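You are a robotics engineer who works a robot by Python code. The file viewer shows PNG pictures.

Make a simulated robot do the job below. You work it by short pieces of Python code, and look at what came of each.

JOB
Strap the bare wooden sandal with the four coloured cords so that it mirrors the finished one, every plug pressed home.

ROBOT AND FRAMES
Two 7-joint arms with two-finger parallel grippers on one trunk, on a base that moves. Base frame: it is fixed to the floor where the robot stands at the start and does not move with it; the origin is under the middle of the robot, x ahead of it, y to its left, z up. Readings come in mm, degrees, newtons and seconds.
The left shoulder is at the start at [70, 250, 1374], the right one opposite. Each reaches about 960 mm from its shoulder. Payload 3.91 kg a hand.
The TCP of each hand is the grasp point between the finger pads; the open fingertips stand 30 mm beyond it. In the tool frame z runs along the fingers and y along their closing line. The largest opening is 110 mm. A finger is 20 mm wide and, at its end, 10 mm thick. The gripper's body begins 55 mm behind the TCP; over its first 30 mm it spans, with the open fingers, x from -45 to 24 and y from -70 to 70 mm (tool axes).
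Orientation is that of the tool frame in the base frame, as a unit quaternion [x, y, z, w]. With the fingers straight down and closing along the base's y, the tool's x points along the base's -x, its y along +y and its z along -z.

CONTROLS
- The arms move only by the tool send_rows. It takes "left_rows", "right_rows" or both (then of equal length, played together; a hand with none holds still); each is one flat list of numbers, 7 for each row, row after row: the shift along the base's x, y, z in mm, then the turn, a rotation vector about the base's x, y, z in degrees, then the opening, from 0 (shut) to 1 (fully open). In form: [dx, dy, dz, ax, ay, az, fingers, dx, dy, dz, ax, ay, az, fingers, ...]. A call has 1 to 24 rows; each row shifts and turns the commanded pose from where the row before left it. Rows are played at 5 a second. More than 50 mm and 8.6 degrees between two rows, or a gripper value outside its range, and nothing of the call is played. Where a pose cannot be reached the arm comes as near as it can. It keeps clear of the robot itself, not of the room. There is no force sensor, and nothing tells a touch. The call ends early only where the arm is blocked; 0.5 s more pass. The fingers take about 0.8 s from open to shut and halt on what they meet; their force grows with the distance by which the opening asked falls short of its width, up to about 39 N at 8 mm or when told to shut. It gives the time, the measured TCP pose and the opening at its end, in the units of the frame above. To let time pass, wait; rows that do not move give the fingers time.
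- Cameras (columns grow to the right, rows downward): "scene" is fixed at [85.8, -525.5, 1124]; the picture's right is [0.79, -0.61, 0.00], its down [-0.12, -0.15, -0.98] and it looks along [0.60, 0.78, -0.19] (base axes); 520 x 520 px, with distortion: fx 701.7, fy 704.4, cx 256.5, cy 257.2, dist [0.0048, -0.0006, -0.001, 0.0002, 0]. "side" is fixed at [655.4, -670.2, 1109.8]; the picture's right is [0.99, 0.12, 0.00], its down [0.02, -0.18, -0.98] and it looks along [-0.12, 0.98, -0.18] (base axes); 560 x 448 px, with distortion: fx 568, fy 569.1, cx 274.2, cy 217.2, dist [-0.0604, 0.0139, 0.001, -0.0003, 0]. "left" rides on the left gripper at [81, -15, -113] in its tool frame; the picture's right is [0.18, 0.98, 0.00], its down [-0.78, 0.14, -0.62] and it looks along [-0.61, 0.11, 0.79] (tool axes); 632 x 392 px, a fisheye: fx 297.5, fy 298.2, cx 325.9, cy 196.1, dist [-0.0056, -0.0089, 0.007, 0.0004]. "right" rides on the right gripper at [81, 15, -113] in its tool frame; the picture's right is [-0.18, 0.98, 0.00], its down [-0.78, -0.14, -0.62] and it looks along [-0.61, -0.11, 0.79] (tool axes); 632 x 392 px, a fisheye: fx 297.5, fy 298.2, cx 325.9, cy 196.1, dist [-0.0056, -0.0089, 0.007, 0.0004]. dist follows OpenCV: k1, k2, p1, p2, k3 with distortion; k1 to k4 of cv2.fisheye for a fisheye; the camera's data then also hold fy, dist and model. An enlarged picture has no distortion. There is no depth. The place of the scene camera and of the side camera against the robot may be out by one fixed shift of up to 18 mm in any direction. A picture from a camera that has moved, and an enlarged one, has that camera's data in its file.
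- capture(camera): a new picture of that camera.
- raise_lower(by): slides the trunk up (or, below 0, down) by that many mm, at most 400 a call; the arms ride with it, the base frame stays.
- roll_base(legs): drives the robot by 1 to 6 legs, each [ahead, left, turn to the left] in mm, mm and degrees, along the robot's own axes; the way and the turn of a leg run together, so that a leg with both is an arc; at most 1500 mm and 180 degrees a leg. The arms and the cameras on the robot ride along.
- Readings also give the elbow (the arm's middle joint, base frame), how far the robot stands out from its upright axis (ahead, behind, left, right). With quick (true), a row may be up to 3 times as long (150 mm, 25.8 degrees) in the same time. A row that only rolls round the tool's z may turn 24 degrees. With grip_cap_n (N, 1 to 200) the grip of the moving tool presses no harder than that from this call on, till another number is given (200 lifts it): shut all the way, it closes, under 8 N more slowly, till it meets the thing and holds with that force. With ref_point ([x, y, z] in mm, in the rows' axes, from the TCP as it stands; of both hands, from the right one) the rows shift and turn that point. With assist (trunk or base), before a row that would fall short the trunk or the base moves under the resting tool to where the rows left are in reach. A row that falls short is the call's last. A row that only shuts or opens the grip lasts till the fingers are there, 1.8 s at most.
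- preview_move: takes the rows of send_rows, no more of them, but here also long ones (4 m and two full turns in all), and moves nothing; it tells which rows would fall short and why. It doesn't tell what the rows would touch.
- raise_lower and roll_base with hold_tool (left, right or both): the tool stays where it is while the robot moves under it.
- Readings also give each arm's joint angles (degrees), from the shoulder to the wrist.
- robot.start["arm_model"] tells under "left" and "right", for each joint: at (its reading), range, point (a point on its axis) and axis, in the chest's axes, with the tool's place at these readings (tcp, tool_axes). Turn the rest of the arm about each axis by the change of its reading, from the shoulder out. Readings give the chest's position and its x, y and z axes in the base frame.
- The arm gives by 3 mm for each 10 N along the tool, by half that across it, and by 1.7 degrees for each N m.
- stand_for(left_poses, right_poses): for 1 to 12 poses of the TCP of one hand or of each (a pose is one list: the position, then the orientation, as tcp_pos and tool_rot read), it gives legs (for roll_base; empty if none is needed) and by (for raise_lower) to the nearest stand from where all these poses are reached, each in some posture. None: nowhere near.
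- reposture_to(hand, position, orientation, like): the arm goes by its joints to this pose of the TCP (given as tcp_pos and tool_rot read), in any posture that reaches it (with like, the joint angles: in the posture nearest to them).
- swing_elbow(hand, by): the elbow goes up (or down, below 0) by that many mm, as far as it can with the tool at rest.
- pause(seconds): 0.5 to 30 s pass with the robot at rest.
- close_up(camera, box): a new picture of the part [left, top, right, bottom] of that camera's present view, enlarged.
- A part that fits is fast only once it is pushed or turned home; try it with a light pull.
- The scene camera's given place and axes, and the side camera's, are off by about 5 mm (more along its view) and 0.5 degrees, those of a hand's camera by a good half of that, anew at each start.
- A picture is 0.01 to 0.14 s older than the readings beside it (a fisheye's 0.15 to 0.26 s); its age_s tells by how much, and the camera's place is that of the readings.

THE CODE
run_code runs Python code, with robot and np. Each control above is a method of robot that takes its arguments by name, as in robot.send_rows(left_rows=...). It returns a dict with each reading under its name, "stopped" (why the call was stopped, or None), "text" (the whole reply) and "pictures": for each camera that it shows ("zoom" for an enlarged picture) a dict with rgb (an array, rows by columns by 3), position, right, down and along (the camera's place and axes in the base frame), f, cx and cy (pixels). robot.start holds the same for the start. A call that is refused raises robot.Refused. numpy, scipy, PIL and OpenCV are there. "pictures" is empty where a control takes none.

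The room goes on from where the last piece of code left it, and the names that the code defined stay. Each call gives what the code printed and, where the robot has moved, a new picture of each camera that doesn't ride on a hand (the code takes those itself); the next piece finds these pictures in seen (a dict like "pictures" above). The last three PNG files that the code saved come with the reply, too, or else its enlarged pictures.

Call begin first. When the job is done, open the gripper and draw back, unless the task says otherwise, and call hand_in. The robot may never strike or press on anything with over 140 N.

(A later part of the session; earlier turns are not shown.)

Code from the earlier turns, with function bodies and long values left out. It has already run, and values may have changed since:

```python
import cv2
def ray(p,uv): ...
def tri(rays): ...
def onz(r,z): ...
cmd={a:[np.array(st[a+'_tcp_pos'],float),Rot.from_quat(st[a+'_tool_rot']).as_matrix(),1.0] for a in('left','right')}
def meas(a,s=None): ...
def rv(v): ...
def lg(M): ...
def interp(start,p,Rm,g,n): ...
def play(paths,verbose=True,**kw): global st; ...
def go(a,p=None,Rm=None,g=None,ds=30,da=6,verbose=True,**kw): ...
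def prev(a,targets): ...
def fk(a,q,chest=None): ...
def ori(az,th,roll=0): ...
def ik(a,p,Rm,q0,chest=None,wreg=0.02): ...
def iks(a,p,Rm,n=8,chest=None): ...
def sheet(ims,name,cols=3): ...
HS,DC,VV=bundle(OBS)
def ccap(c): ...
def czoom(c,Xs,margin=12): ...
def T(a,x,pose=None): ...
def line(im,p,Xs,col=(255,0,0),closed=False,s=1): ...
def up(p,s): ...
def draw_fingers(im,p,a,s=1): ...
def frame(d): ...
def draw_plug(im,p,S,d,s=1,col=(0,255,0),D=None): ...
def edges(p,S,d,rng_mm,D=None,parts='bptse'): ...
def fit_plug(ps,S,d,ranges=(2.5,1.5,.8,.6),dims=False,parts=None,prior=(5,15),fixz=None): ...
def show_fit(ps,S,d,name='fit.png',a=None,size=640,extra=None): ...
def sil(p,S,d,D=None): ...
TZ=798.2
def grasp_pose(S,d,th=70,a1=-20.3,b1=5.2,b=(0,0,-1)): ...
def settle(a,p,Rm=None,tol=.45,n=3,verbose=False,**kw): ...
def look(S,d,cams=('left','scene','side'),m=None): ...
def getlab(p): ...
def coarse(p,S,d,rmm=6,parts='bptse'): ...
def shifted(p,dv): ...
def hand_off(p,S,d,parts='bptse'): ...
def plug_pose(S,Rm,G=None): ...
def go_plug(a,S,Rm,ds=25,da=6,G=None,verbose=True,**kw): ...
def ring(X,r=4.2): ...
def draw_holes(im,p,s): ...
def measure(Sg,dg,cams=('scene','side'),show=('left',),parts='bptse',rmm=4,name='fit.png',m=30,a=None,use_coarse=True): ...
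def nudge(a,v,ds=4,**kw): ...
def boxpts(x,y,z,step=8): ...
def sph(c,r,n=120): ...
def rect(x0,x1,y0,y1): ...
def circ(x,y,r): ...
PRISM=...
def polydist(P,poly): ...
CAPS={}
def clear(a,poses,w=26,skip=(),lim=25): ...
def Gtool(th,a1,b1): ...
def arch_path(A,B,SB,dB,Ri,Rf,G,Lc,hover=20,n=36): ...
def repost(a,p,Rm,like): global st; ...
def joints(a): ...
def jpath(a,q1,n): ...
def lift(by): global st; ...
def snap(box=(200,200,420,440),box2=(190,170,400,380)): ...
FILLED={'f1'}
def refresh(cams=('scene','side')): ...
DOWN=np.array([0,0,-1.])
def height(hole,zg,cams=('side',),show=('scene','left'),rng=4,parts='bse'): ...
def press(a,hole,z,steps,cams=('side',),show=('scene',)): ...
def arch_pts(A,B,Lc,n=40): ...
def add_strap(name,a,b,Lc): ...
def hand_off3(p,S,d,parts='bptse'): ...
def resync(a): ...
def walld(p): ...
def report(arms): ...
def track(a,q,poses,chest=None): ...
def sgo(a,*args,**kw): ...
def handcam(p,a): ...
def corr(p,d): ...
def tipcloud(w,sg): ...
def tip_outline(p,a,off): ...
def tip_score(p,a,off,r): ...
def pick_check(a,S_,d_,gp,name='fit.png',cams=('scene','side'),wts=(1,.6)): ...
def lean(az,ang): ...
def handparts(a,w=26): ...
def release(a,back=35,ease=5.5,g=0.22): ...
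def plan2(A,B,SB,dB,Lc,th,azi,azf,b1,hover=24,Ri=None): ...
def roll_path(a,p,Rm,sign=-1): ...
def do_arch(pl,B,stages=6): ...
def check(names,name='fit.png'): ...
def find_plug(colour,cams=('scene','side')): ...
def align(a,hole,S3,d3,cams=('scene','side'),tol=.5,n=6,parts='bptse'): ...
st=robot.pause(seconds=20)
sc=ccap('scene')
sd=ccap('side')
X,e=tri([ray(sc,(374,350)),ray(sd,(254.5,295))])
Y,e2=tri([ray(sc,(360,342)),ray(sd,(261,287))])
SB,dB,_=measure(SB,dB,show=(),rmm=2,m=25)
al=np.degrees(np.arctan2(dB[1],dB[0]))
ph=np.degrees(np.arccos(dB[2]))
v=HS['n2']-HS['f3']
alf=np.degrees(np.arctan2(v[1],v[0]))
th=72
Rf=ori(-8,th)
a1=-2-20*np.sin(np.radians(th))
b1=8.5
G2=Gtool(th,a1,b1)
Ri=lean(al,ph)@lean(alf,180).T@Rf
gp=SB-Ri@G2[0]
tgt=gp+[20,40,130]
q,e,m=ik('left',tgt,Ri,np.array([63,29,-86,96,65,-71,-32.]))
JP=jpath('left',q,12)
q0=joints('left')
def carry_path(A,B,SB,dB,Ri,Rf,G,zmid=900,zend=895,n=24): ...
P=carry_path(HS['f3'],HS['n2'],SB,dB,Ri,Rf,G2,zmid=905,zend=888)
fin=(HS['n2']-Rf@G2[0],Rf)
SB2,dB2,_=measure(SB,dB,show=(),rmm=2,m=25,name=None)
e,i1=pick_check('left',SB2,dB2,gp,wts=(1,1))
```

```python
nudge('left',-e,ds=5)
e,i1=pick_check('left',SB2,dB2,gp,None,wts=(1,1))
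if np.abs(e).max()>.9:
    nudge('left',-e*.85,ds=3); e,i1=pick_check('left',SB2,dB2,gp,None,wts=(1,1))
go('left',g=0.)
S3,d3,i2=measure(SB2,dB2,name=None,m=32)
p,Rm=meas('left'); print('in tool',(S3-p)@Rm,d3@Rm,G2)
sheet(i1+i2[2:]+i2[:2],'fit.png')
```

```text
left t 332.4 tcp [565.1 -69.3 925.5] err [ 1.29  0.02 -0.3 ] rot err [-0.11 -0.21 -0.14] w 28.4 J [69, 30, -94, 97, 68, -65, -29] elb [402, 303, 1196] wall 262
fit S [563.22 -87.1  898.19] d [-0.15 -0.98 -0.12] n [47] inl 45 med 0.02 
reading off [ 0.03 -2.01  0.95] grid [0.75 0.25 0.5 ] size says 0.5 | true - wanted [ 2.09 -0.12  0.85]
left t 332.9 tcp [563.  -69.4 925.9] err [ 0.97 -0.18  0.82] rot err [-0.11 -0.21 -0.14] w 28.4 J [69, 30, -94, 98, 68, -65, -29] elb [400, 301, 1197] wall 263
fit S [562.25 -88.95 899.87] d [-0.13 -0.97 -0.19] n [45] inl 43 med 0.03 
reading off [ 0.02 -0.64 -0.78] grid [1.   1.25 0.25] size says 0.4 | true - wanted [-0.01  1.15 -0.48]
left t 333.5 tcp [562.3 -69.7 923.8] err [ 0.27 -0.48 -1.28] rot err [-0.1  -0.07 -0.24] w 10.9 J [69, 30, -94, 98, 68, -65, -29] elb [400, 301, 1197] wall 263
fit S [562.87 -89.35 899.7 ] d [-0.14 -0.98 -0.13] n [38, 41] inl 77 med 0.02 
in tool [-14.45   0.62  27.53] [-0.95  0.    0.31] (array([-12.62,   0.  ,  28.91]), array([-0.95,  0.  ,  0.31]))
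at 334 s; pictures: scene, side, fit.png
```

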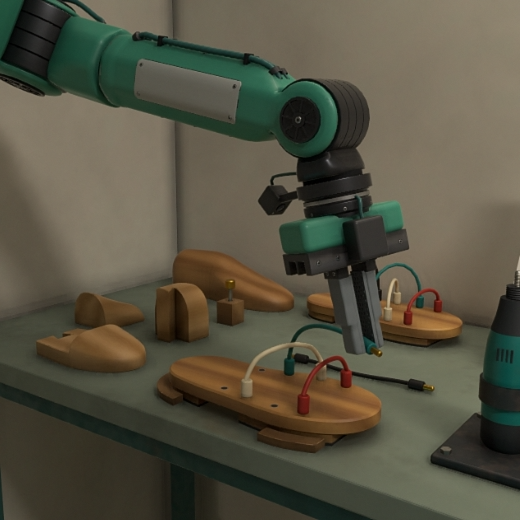

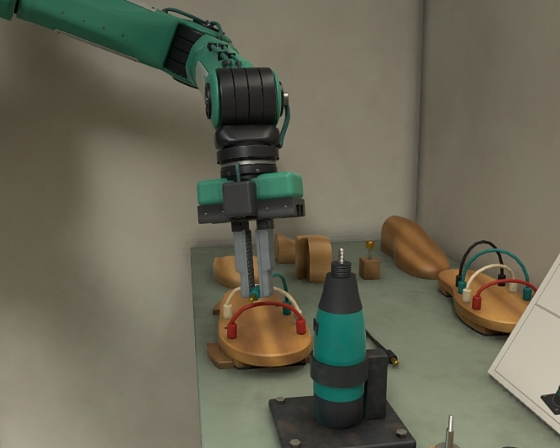

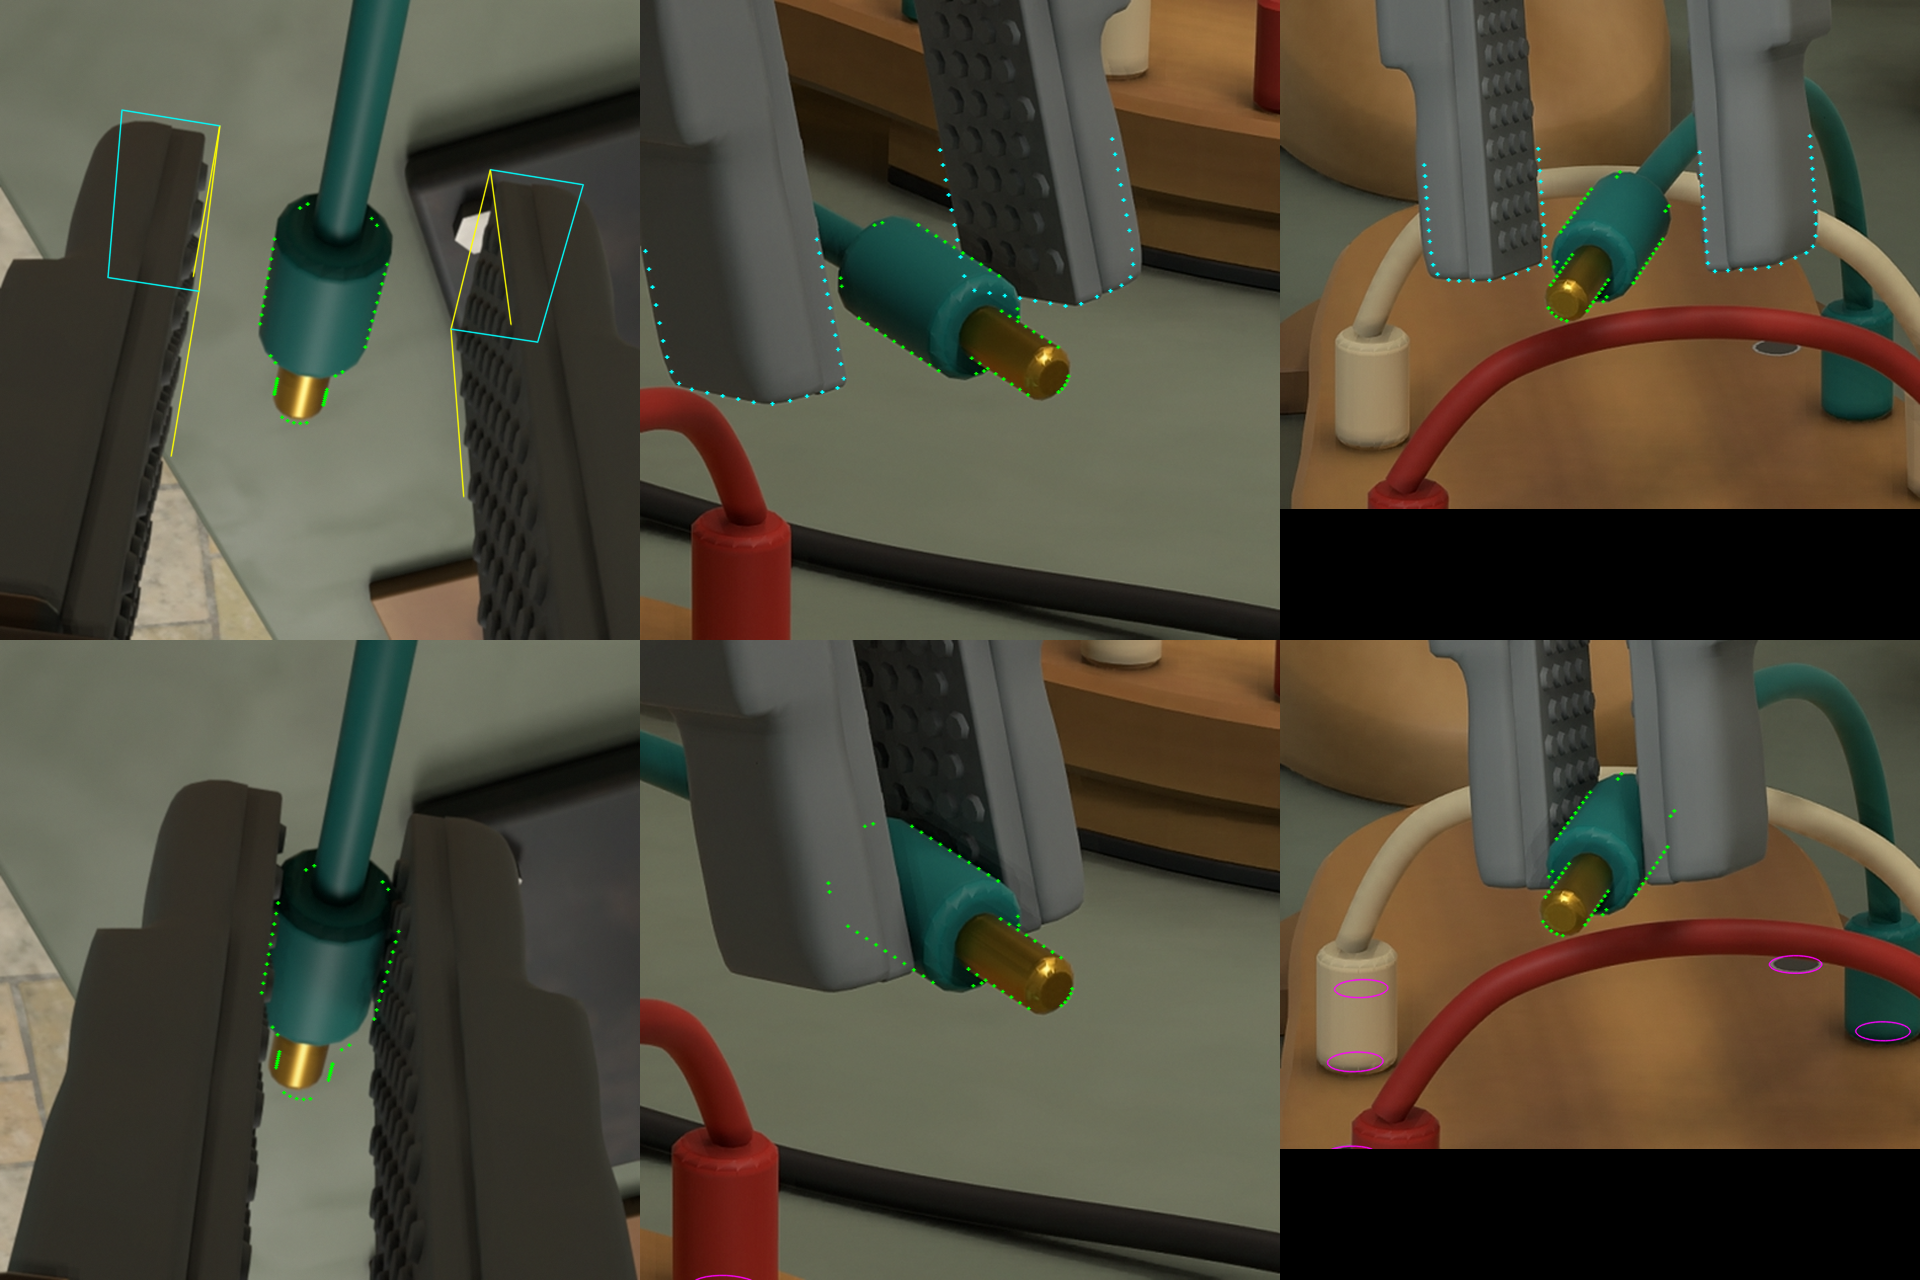

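```python
G2=(np.array([-13.5,0,28.4]),G2[1])
P=carry_path(HS['f3'],HS['n2'],S3,dB2,cmd['left'][1],Rf,G2,zmid=905,zend=888)
off=cmd['left'][0]-P[0][0]; print(off)
P=[(p+off*(1-i/24)**2,Rm,0.) for i,(p,Rm,g) in enumerate(P)]
shots=[]
for i in range(1,25,6):
    play({'left':P[i:i+6]})
    if i in(7,19): shots+=snap((200,240,420,440),(160,210,340,370))
    if walld(st['left_elbow'])<105: print('elbow!'); break
sheet(shots,'s.png',2)
```

```text
twist 0.13092017373875342
[-0.57  1.37  0.15]
left t 335.8 tcp [538.5 -59.2 933.2] err [ 1.22 -0.3  -0.9 ] rot err [0.13 0.08 0.23] w 10.9 J [74, 26, -104, 107, 50, -77, -26] elb [421, 282, 1217] wall 287
left t 337.5 tcp [517.1 -44.6 934.8] err [ 1.18 -0.7   0.22] rot err [ 0.26 -0.04  0.24] w 10.9 J [77, 23, -116, 114, 30, -86, -28] elb [433, 262, 1234] wall 310
left t 339.3 tcp [499.4 -24.9 925.7] err [-0.34 -0.85  0.34] rot err [0.06 0.08 0.24] w 10.9 J [77, 22, -129, 118, 5, -93, -36] elb [430, 261, 1229] wall 309
left t 341.2 tcp [490.5   0.2 911.1] err [-0.01  0.72  1.48] rot err [-0.02  0.45 -0.12] w 10.9 J [65, 34, -127, 117, -30, -86, -60] elb [372, 332, 1169] wall 226
at 341 s; pictures: scene, side, s.png
```

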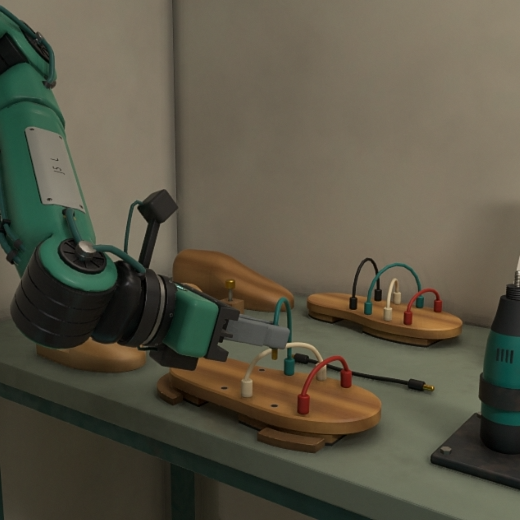

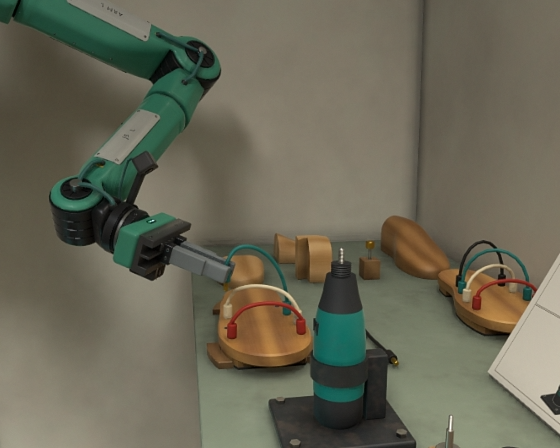

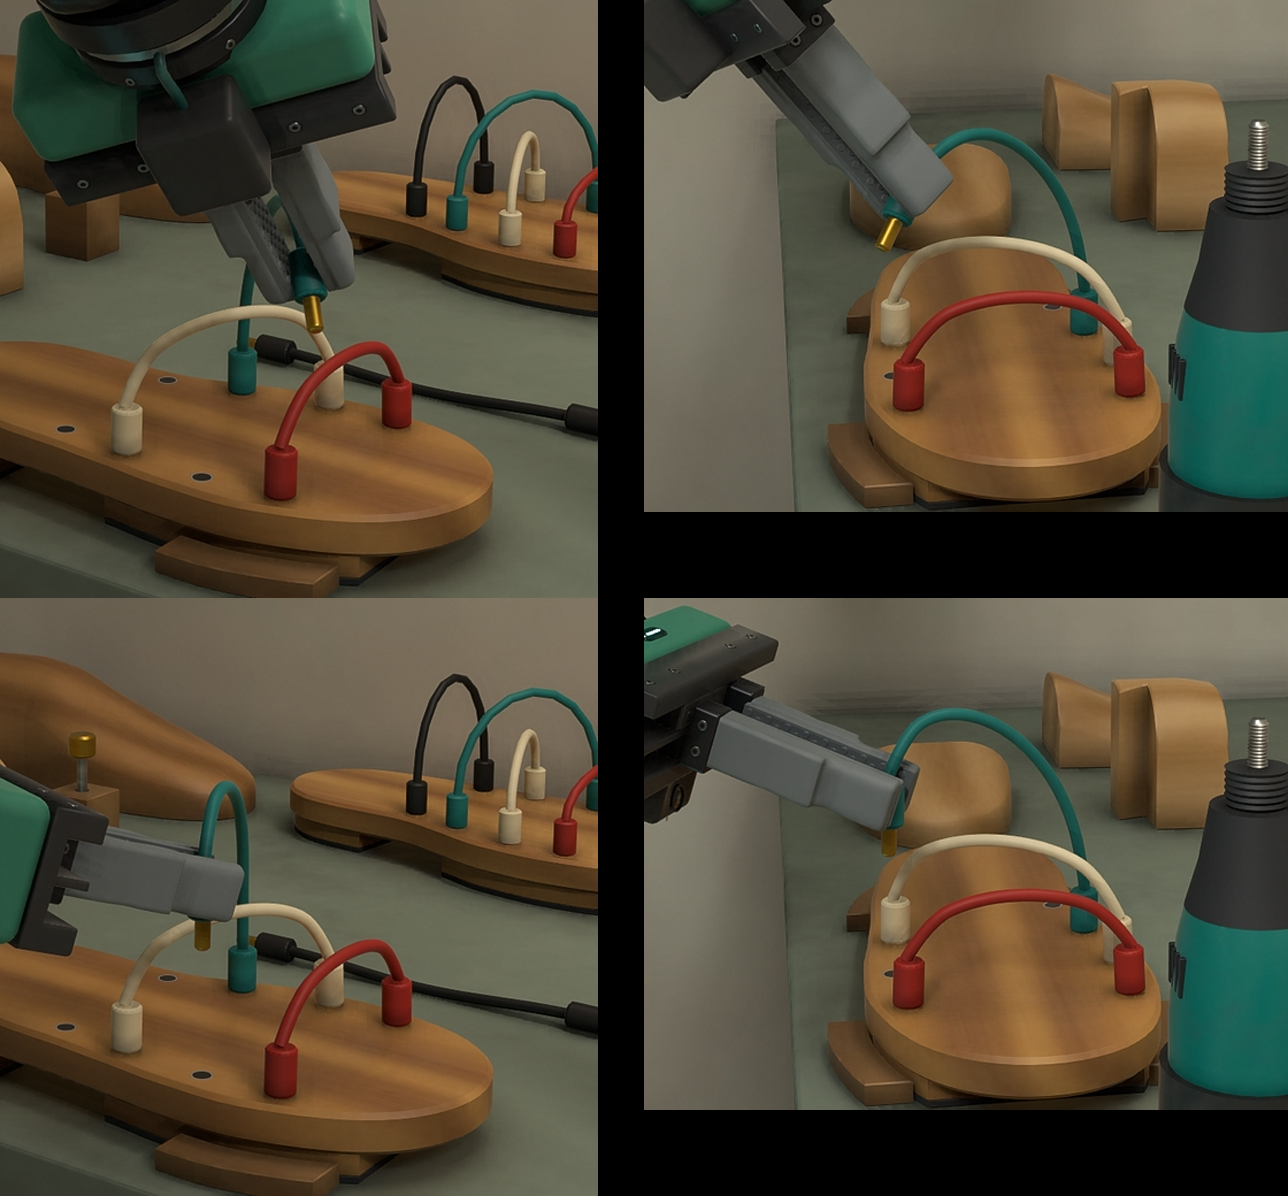

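```python
Hh=HS['n2']; p,Rm=meas('left')
S3,d3,i1=measure(p+Rm@G2[0],Rm@G2[1],name=None,parts='pt',rmm=4); print('rel',S3-Hh,'tip',S3+12*d3-Hh)
nudge('left',Hh+[0,0,26]-S3,ds=6)
S3,d3,i2=measure(Hh+[0,0,26],Rm@G2[1],name=None,parts='pt',rmm=4); print('rel',S3-Hh,'tip',S3+12*d3-Hh)
sheet(i1+i2,'fit.png')
```

```text
fit S [512.77  -4.11 888.99] d [-0.01  0.   -1.  ] n [21, 21] inl 42 med 0.03 
rel [-0.35 -0.41 62.06] tip [-0.46 -0.36 50.06]
left t 342.9 tcp [492.3   0.2 874.2] err [1.44 0.31 0.64] rot err [ 0.09 -0.23 -0.14] w 10.9 J [58, 34, -124, 111, -34, -83, -60] elb [353, 332, 1134] wall 220
fit S [512.93  -3.38 852.26] d [-0.01 -0.01 -1.  ] n [21, 21] inl 41 med 0.03 
rel [-0.2   0.32 25.32] tip [-0.32  0.24 13.32]
at 343 s; pictures: scene, side, fit.png
```

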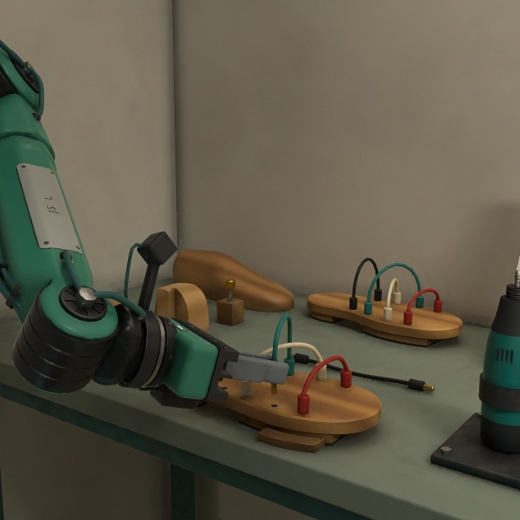

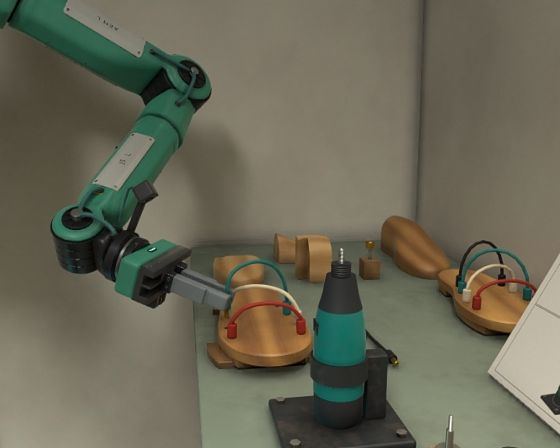

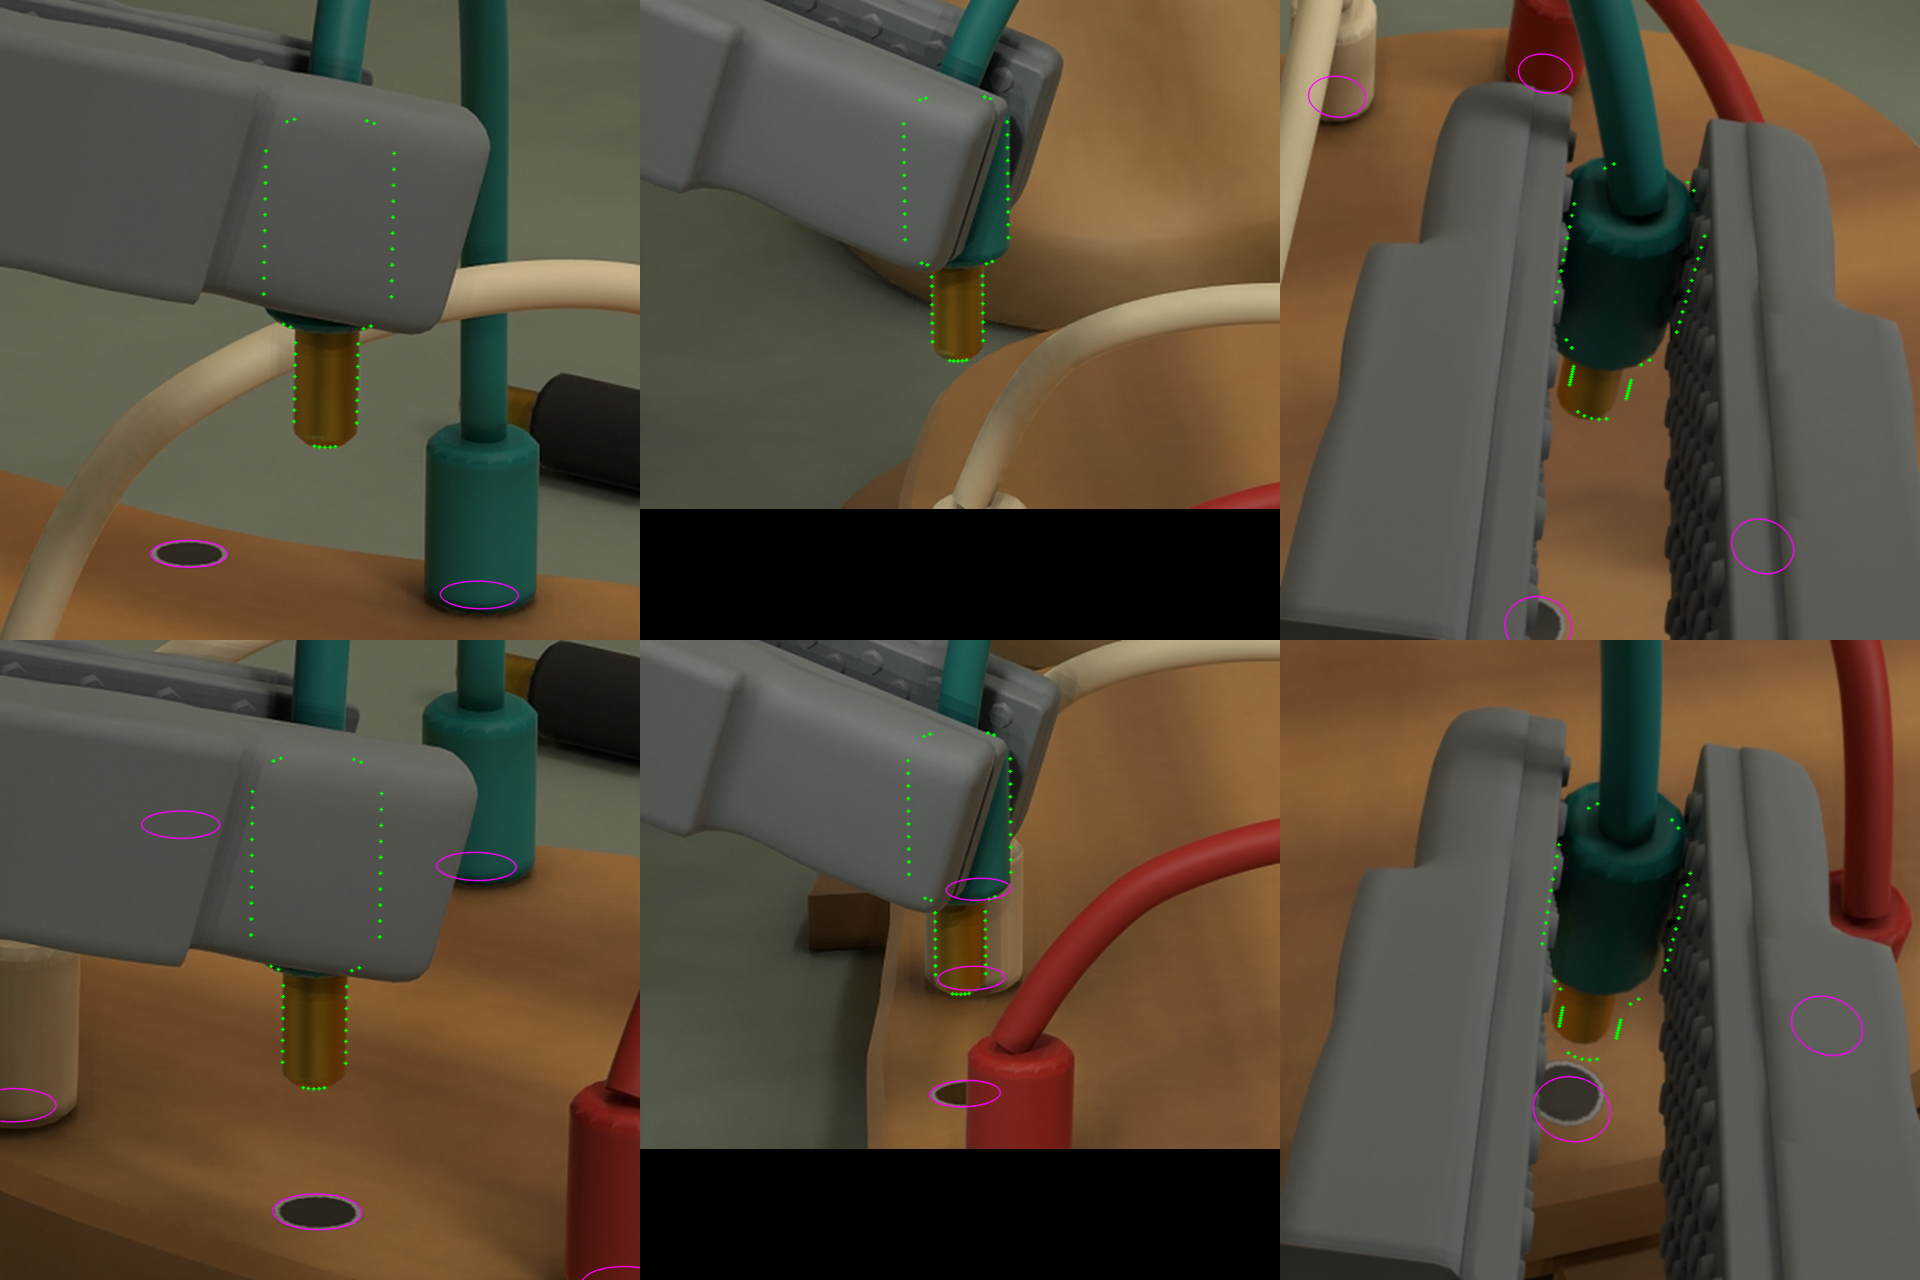

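```python
S3,d3,i1=align('left','n2',S3,d3,parts='pt')
e=(S3+12*d3-HS['n2'])[:2]
def view3(X,m=30): 
    ims=[]
    for p in look(X,DOWN,cams=('scene','side','left'),m=m):
        s=640/p['rgb'].shape[1]; im=up(p,s); ims.append(im)
    return ims
if np.linalg.norm(e)<.9:
    nudge('left',[0,0,-5.5],ds=2); i1+=view3(Hh+[0,0,6])
sheet(i1,'fit.png')
```

```text
fit S [512.77  -3.   838.3 ] d [-0.    0.01 -1.  ] n [21, 16] inl 35 med 0.04 
  tip rel [-0.36  0.79 -0.63]
fit S [513.09  -4.01 841.85] d [ 0.    0.01 -1.  ] n [21, 18] inl 38 med 0.04 
  tip rel [-0.02 -0.17  2.92]
left t 346.0 tcp [491.6   1.2 858.9] err [ 0.15  2.14 -0.86] rot err [ 0.21 -0.24  0.08] w 10.9 J [57, 33, -124, 109, -35, -83, -59] elb [352, 328, 1130] wall 224
at 346 s; pictures: scene, side, fit.png
```

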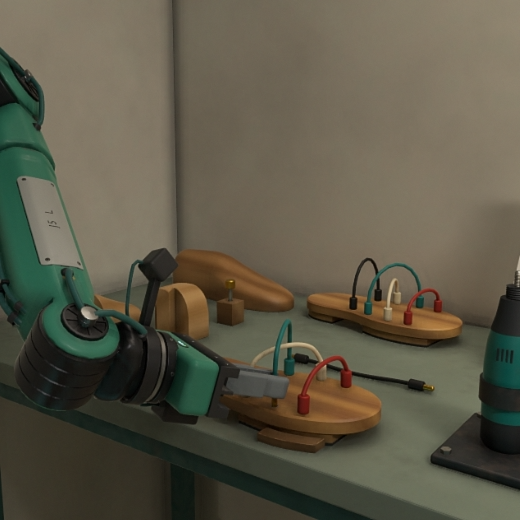

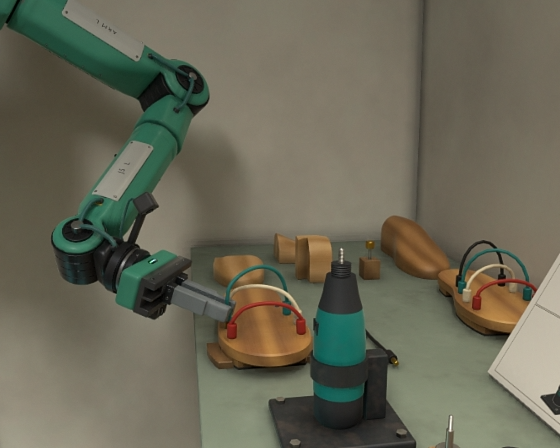

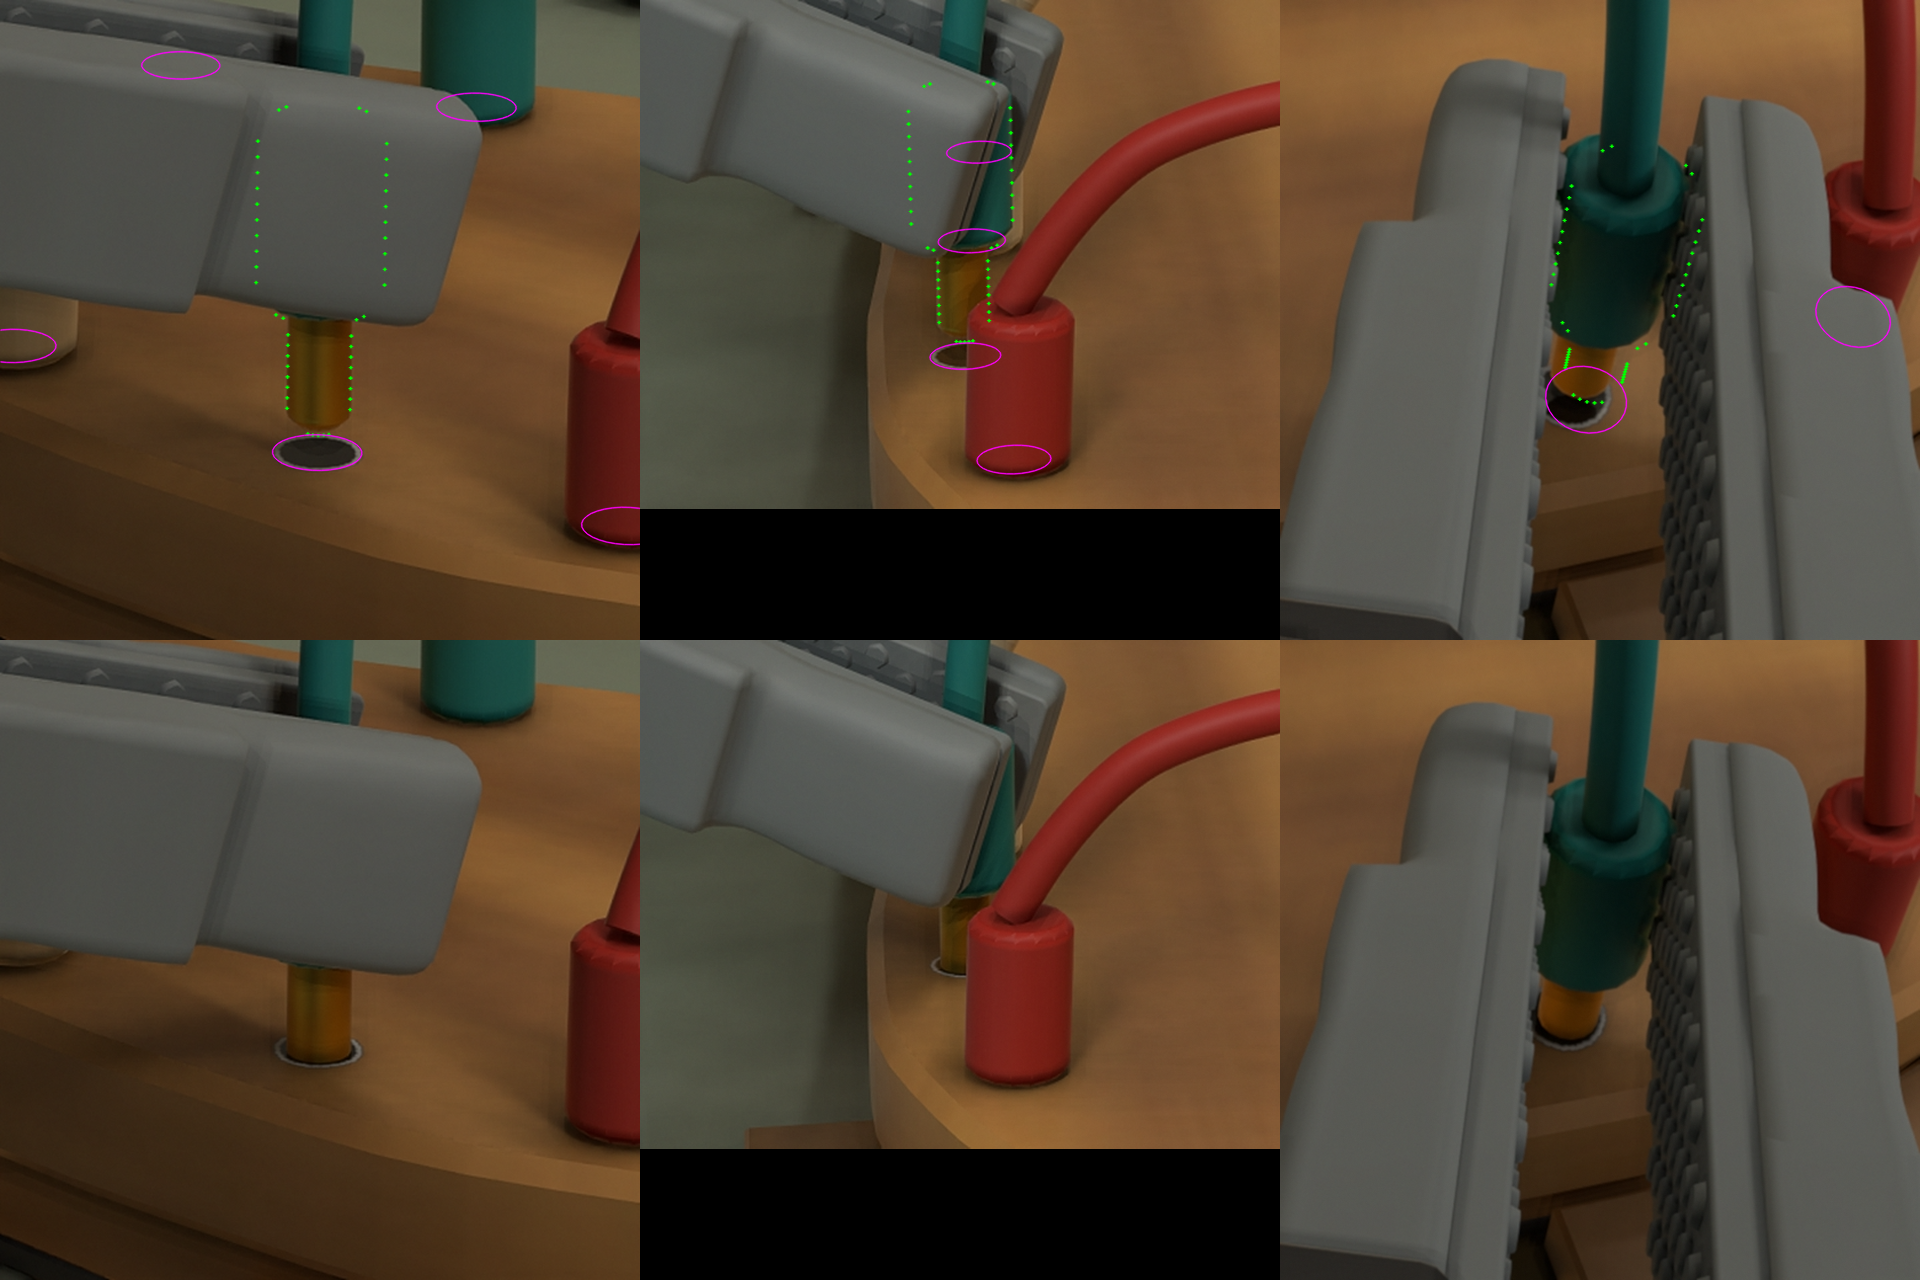

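```python
def scene_at(X,m=30): return look(X,DOWN,cams=('scene',),m=m)[0]
Xv=Hh+[0,0,6]; ref=scene_at(Xv); g0=cv2.cvtColor(ref['rgb'],cv2.COLOR_RGB2GRAY)
tpl=g0[75:262,120:220]; scl=ref['f']/((Xv-ref['position'])@ref['along'])
def travel():
    g=cv2.cvtColor(scene_at(Xv)['rgb'],cv2.COLOR_RGB2GRAY); r=cv2.matchTemplate(g,tpl,cv2.TM_CCOEFF_NORMED); _,mx,_,(u,v)=cv2.minMaxLoc(r)
    return round((v-75)/scl/1.0,2),round((u-120)/scl,2),round(mx,2)
for dz in(5,4,3,2,1.5):
    nudge('left',[0,0,-dz],ds=2,verbose=False); print(dz,travel(),meas('left')[0]-cmd['left'][0],st['left_gripper_width'])
sheet(view3(Xv),'fit.png')
```

```text
5 (np.float64(3.7), np.float64(-0.12), 0.98) [0.85 0.74 1.34] 10.9
4 (np.float64(5.08), np.float64(-0.23), 0.88) [-0.15  0.84  2.74] 10.9
3 (np.float64(8.66), np.float64(-0.35), 0.83) [-0.05  1.14  3.04] 10.9
2 (np.float64(10.74), np.float64(-0.35), 0.8) [-0.75  1.24  3.44] 10.9
1.5 (np.float64(10.74), np.float64(-0.35), 0.8) [-0.75  1.24  4.84] 10.9
at 349 s; pictures: scene, side, fit.png
```

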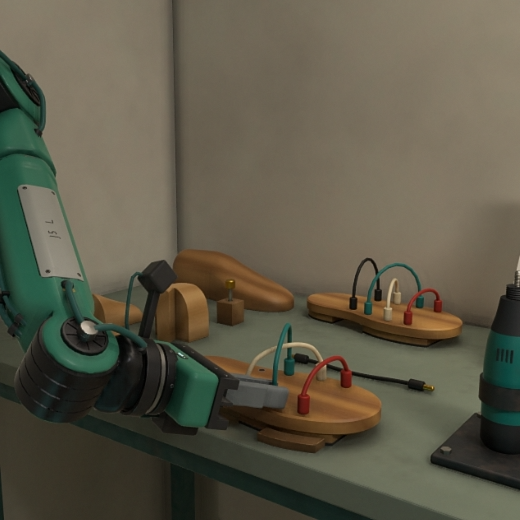

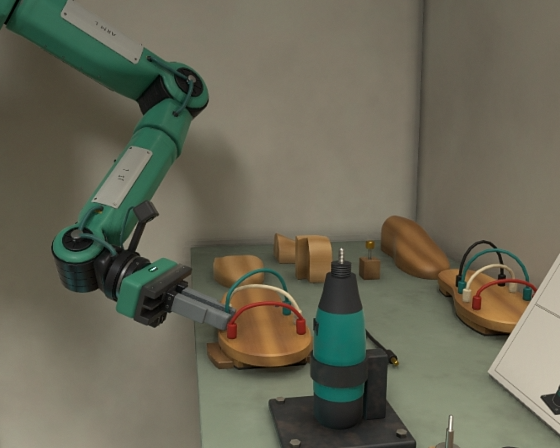

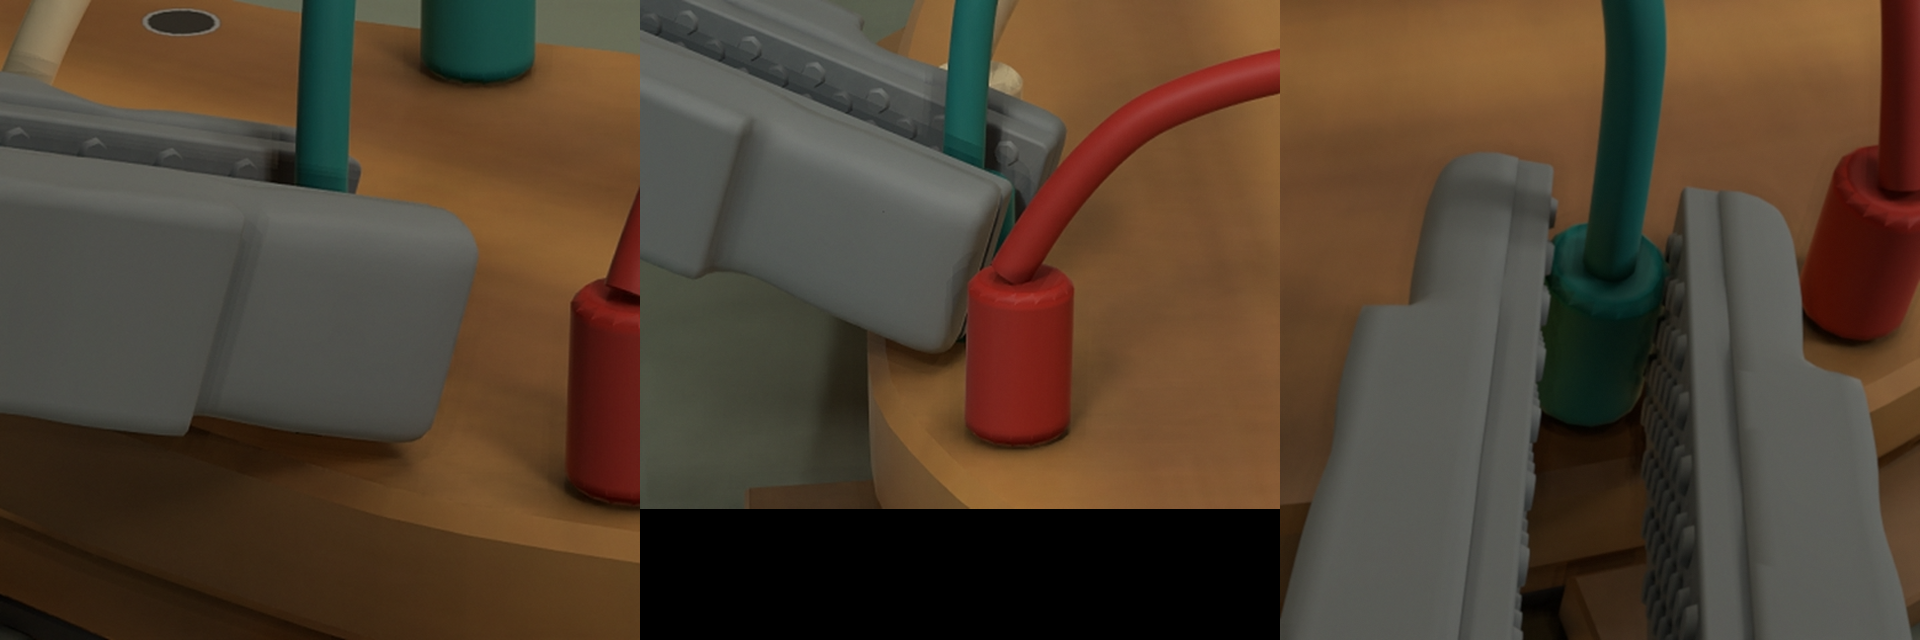

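```python
release('left',back=35,ease=5.5,g=0.17)
nudge('left',[0,0,60],ds=15)
st=robot.pause(seconds=1.5)
FILLED.add('n2')
check(['n2','f3','n3','n1'])
sheet(snap((220,290,380,450),(200,250,330,360)),'s.png',2)
add_strap('teal','f3','n2',156); print(CAPS['teal'][0][:,2].max())
```

```text
left t 352.4 tcp [459.4   3.6 862.3] err [ 0.92 -0.09 -2.27] rot err [ 0.06  0.35 -0.05] w 18.8 J [56, 34, -125, 113, -37, -86, -60] elb [342, 335, 1124] wall 215
left t 353.6 tcp [458.6   4.2 925.8] err [0.12 0.51 1.23] rot err [ 0.06  0.35 -0.05] w 18.8 J [61, 38, -124, 122, -33, -88, -64] elb [352, 352, 1157] wall 201
fit S [513.22  -3.9  826.77] d [-0.01 -0.01 -1.  ] n [28, 21] inl 48 med 0.05 
n2 rel [ 0.1  -0.19 -0.16]
fit S [584.11  57.06 826.81] d [-0.    0.01 -1.  ] n [28, 22] inl 50 med 0.03 
f3 rel [ 0.02 -0.09 -0.12]
fit S [506.25  34.49 826.82] d [-0.01  0.01 -1.  ] n [28, 22] inl 48 med 0.06 
n3 rel [ 0.33  0.05 -0.12]
fit S [525.54 -34.11 826.85] d [-0.04 -0.02 -1.  ] n [28, 28] inl 56 med 0.02 
n1 rel [ 0.38 -0.03 -0.09]
897.8909714132285
at 355 s; pictures: scene, side, fit.png, s.png
```

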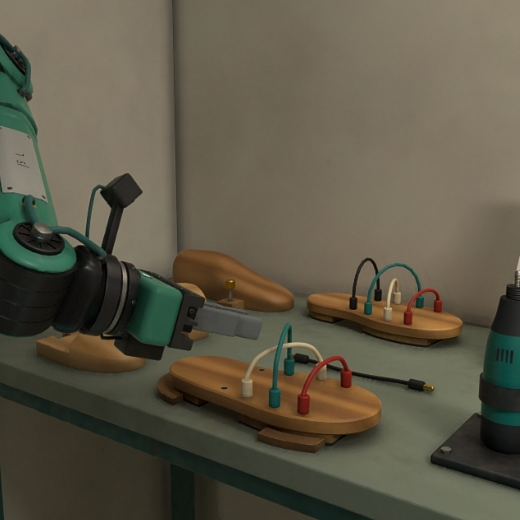

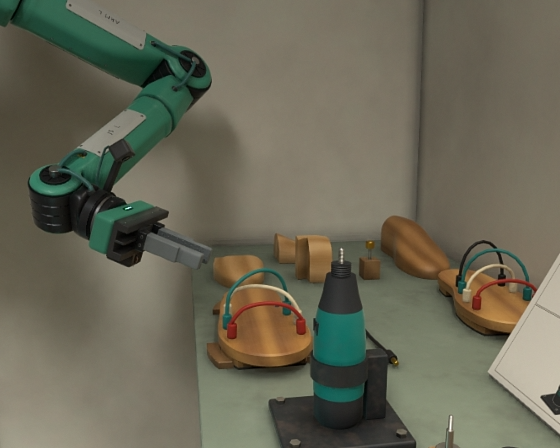

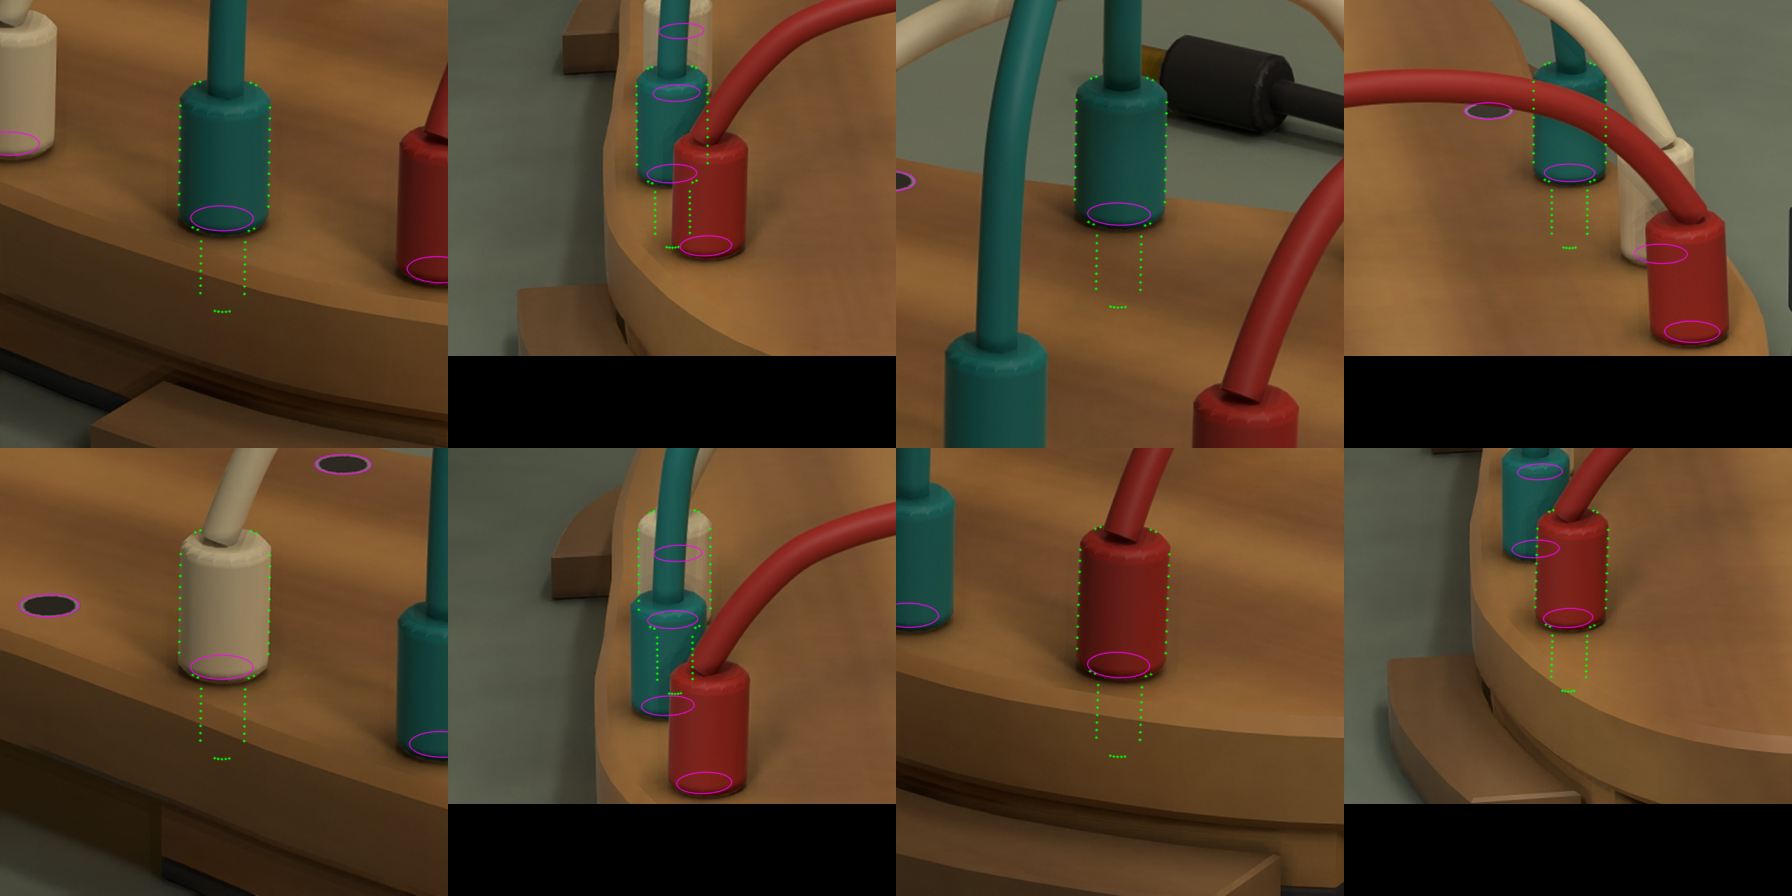

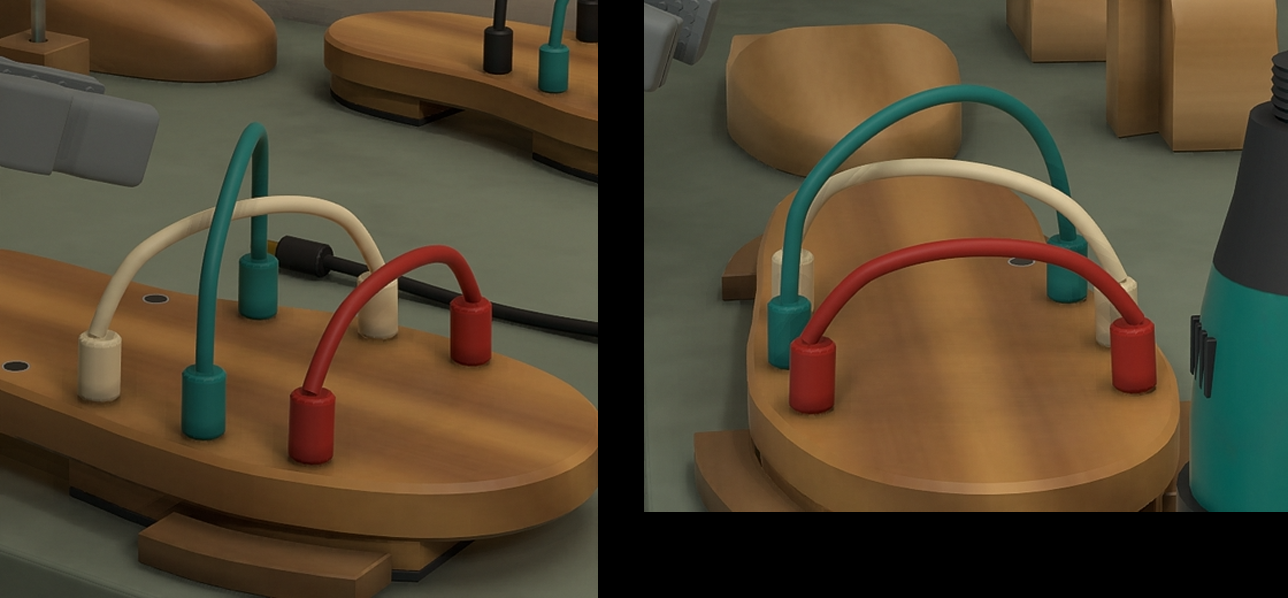

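```python
PRISM['cords']=(np.array([[660,160],[712,-35],[735,-30],[678,165]],float),TZ,810)
X=onz(ray(ccap('scene'),(421,385.5)),TZ+6); print(X)
dk=np.array([.29,-.957,0]); ps=look(X,dk,cams=('scene','side'))
S_,d_,i0=measure(X+6*dk,dk,show=(),rmm=9,name=None); 
ps=look(S_,d_,cams=('scene','side')); S_,d_=fit_plug(ps,S_,d_,ranges=(1.2,.8,.5),prior=(2,4),fixz=TZ+6); show_fit(ps,S_,d_)
d_=d_*[1,1,0]; d_/=np.linalg.norm(d_); gp,gR=grasp_pose(S_,d_); print(gp,gR)
way=[([490,0,985],ori(5,55)),([560,0,1000],ori(45,25)),([640,0,985],ori(85,0)),(gp+[-10,0,100],gR),(gp+[0,0,50],gR),(gp,gR)]
pp=[];c=cmd['left']
for p,Rm in way:
    pp+=interp(c,np.array(p,float),Rm,0,5); c=pp[-1]
clear('left',pp,w=26,lim=35); track('left',joints('left'),way); prev('left',way)
```

```text
[723.12 -21.32 804.2 ]
fit S [722.87 -25.53 804.21] d [ 0.29 -0.96  0.01] n [48, 38] inl 85 med 0.05 
fit S [722.85 -25.59 804.22] d [ 0.29 -0.96  0.  ] n [47, 38] inl 82 med 0.05 
[716.68  -5.17 831.1 ] [[-0.27  0.96  0.1 ]
 [ 0.9   0.29 -0.33]
 [-0.34  0.   -0.94]]
clearances [(('tips', 'cords'), (0.1, 29)), (('tips', 'table'), (0.8, 29)), (('fing', 'cords'), (17.4, 29)), (('fing', 'table'), (29.1, 29))]
   [490   0 985] [ 39.  38. -79. 128. -10. -92. -95.] err 0.1 margin 16 elbow [ 277.  352. 1074.] wall 181
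   [ 560    0 1000] [  86.   27. -109.  107.   60.  -87.  -50.] err 0.0 margin 28 elbow [ 432.  286. 1292.] wall 286
   [640   0 985] [ 78.  28. -94.  83.  80. -79. -39.] err 0.0 margin 36 elbow [ 423.  291. 1247.] wall 279
   [707.  -5. 931.] [ 62.  26. -74.  69.  78. -67. -36.] err 0.0 margin 48 elbow [ 396.  280. 1159.] wall 282
   [717.  -5. 881.] [ 58.  22. -71.  60.  75. -65. -42.] err 0.0 margin 45 elbow [ 393.  254. 1132.] wall 306
   [717.  -5. 831.] [ 54.  19. -69.  53.  73. -62. -47.] err 0.0 margin 42 elbow [ 386.  231. 1107.] wall 326
every row is in reach
at 355 s; pictures: scene, side, fit.png
```

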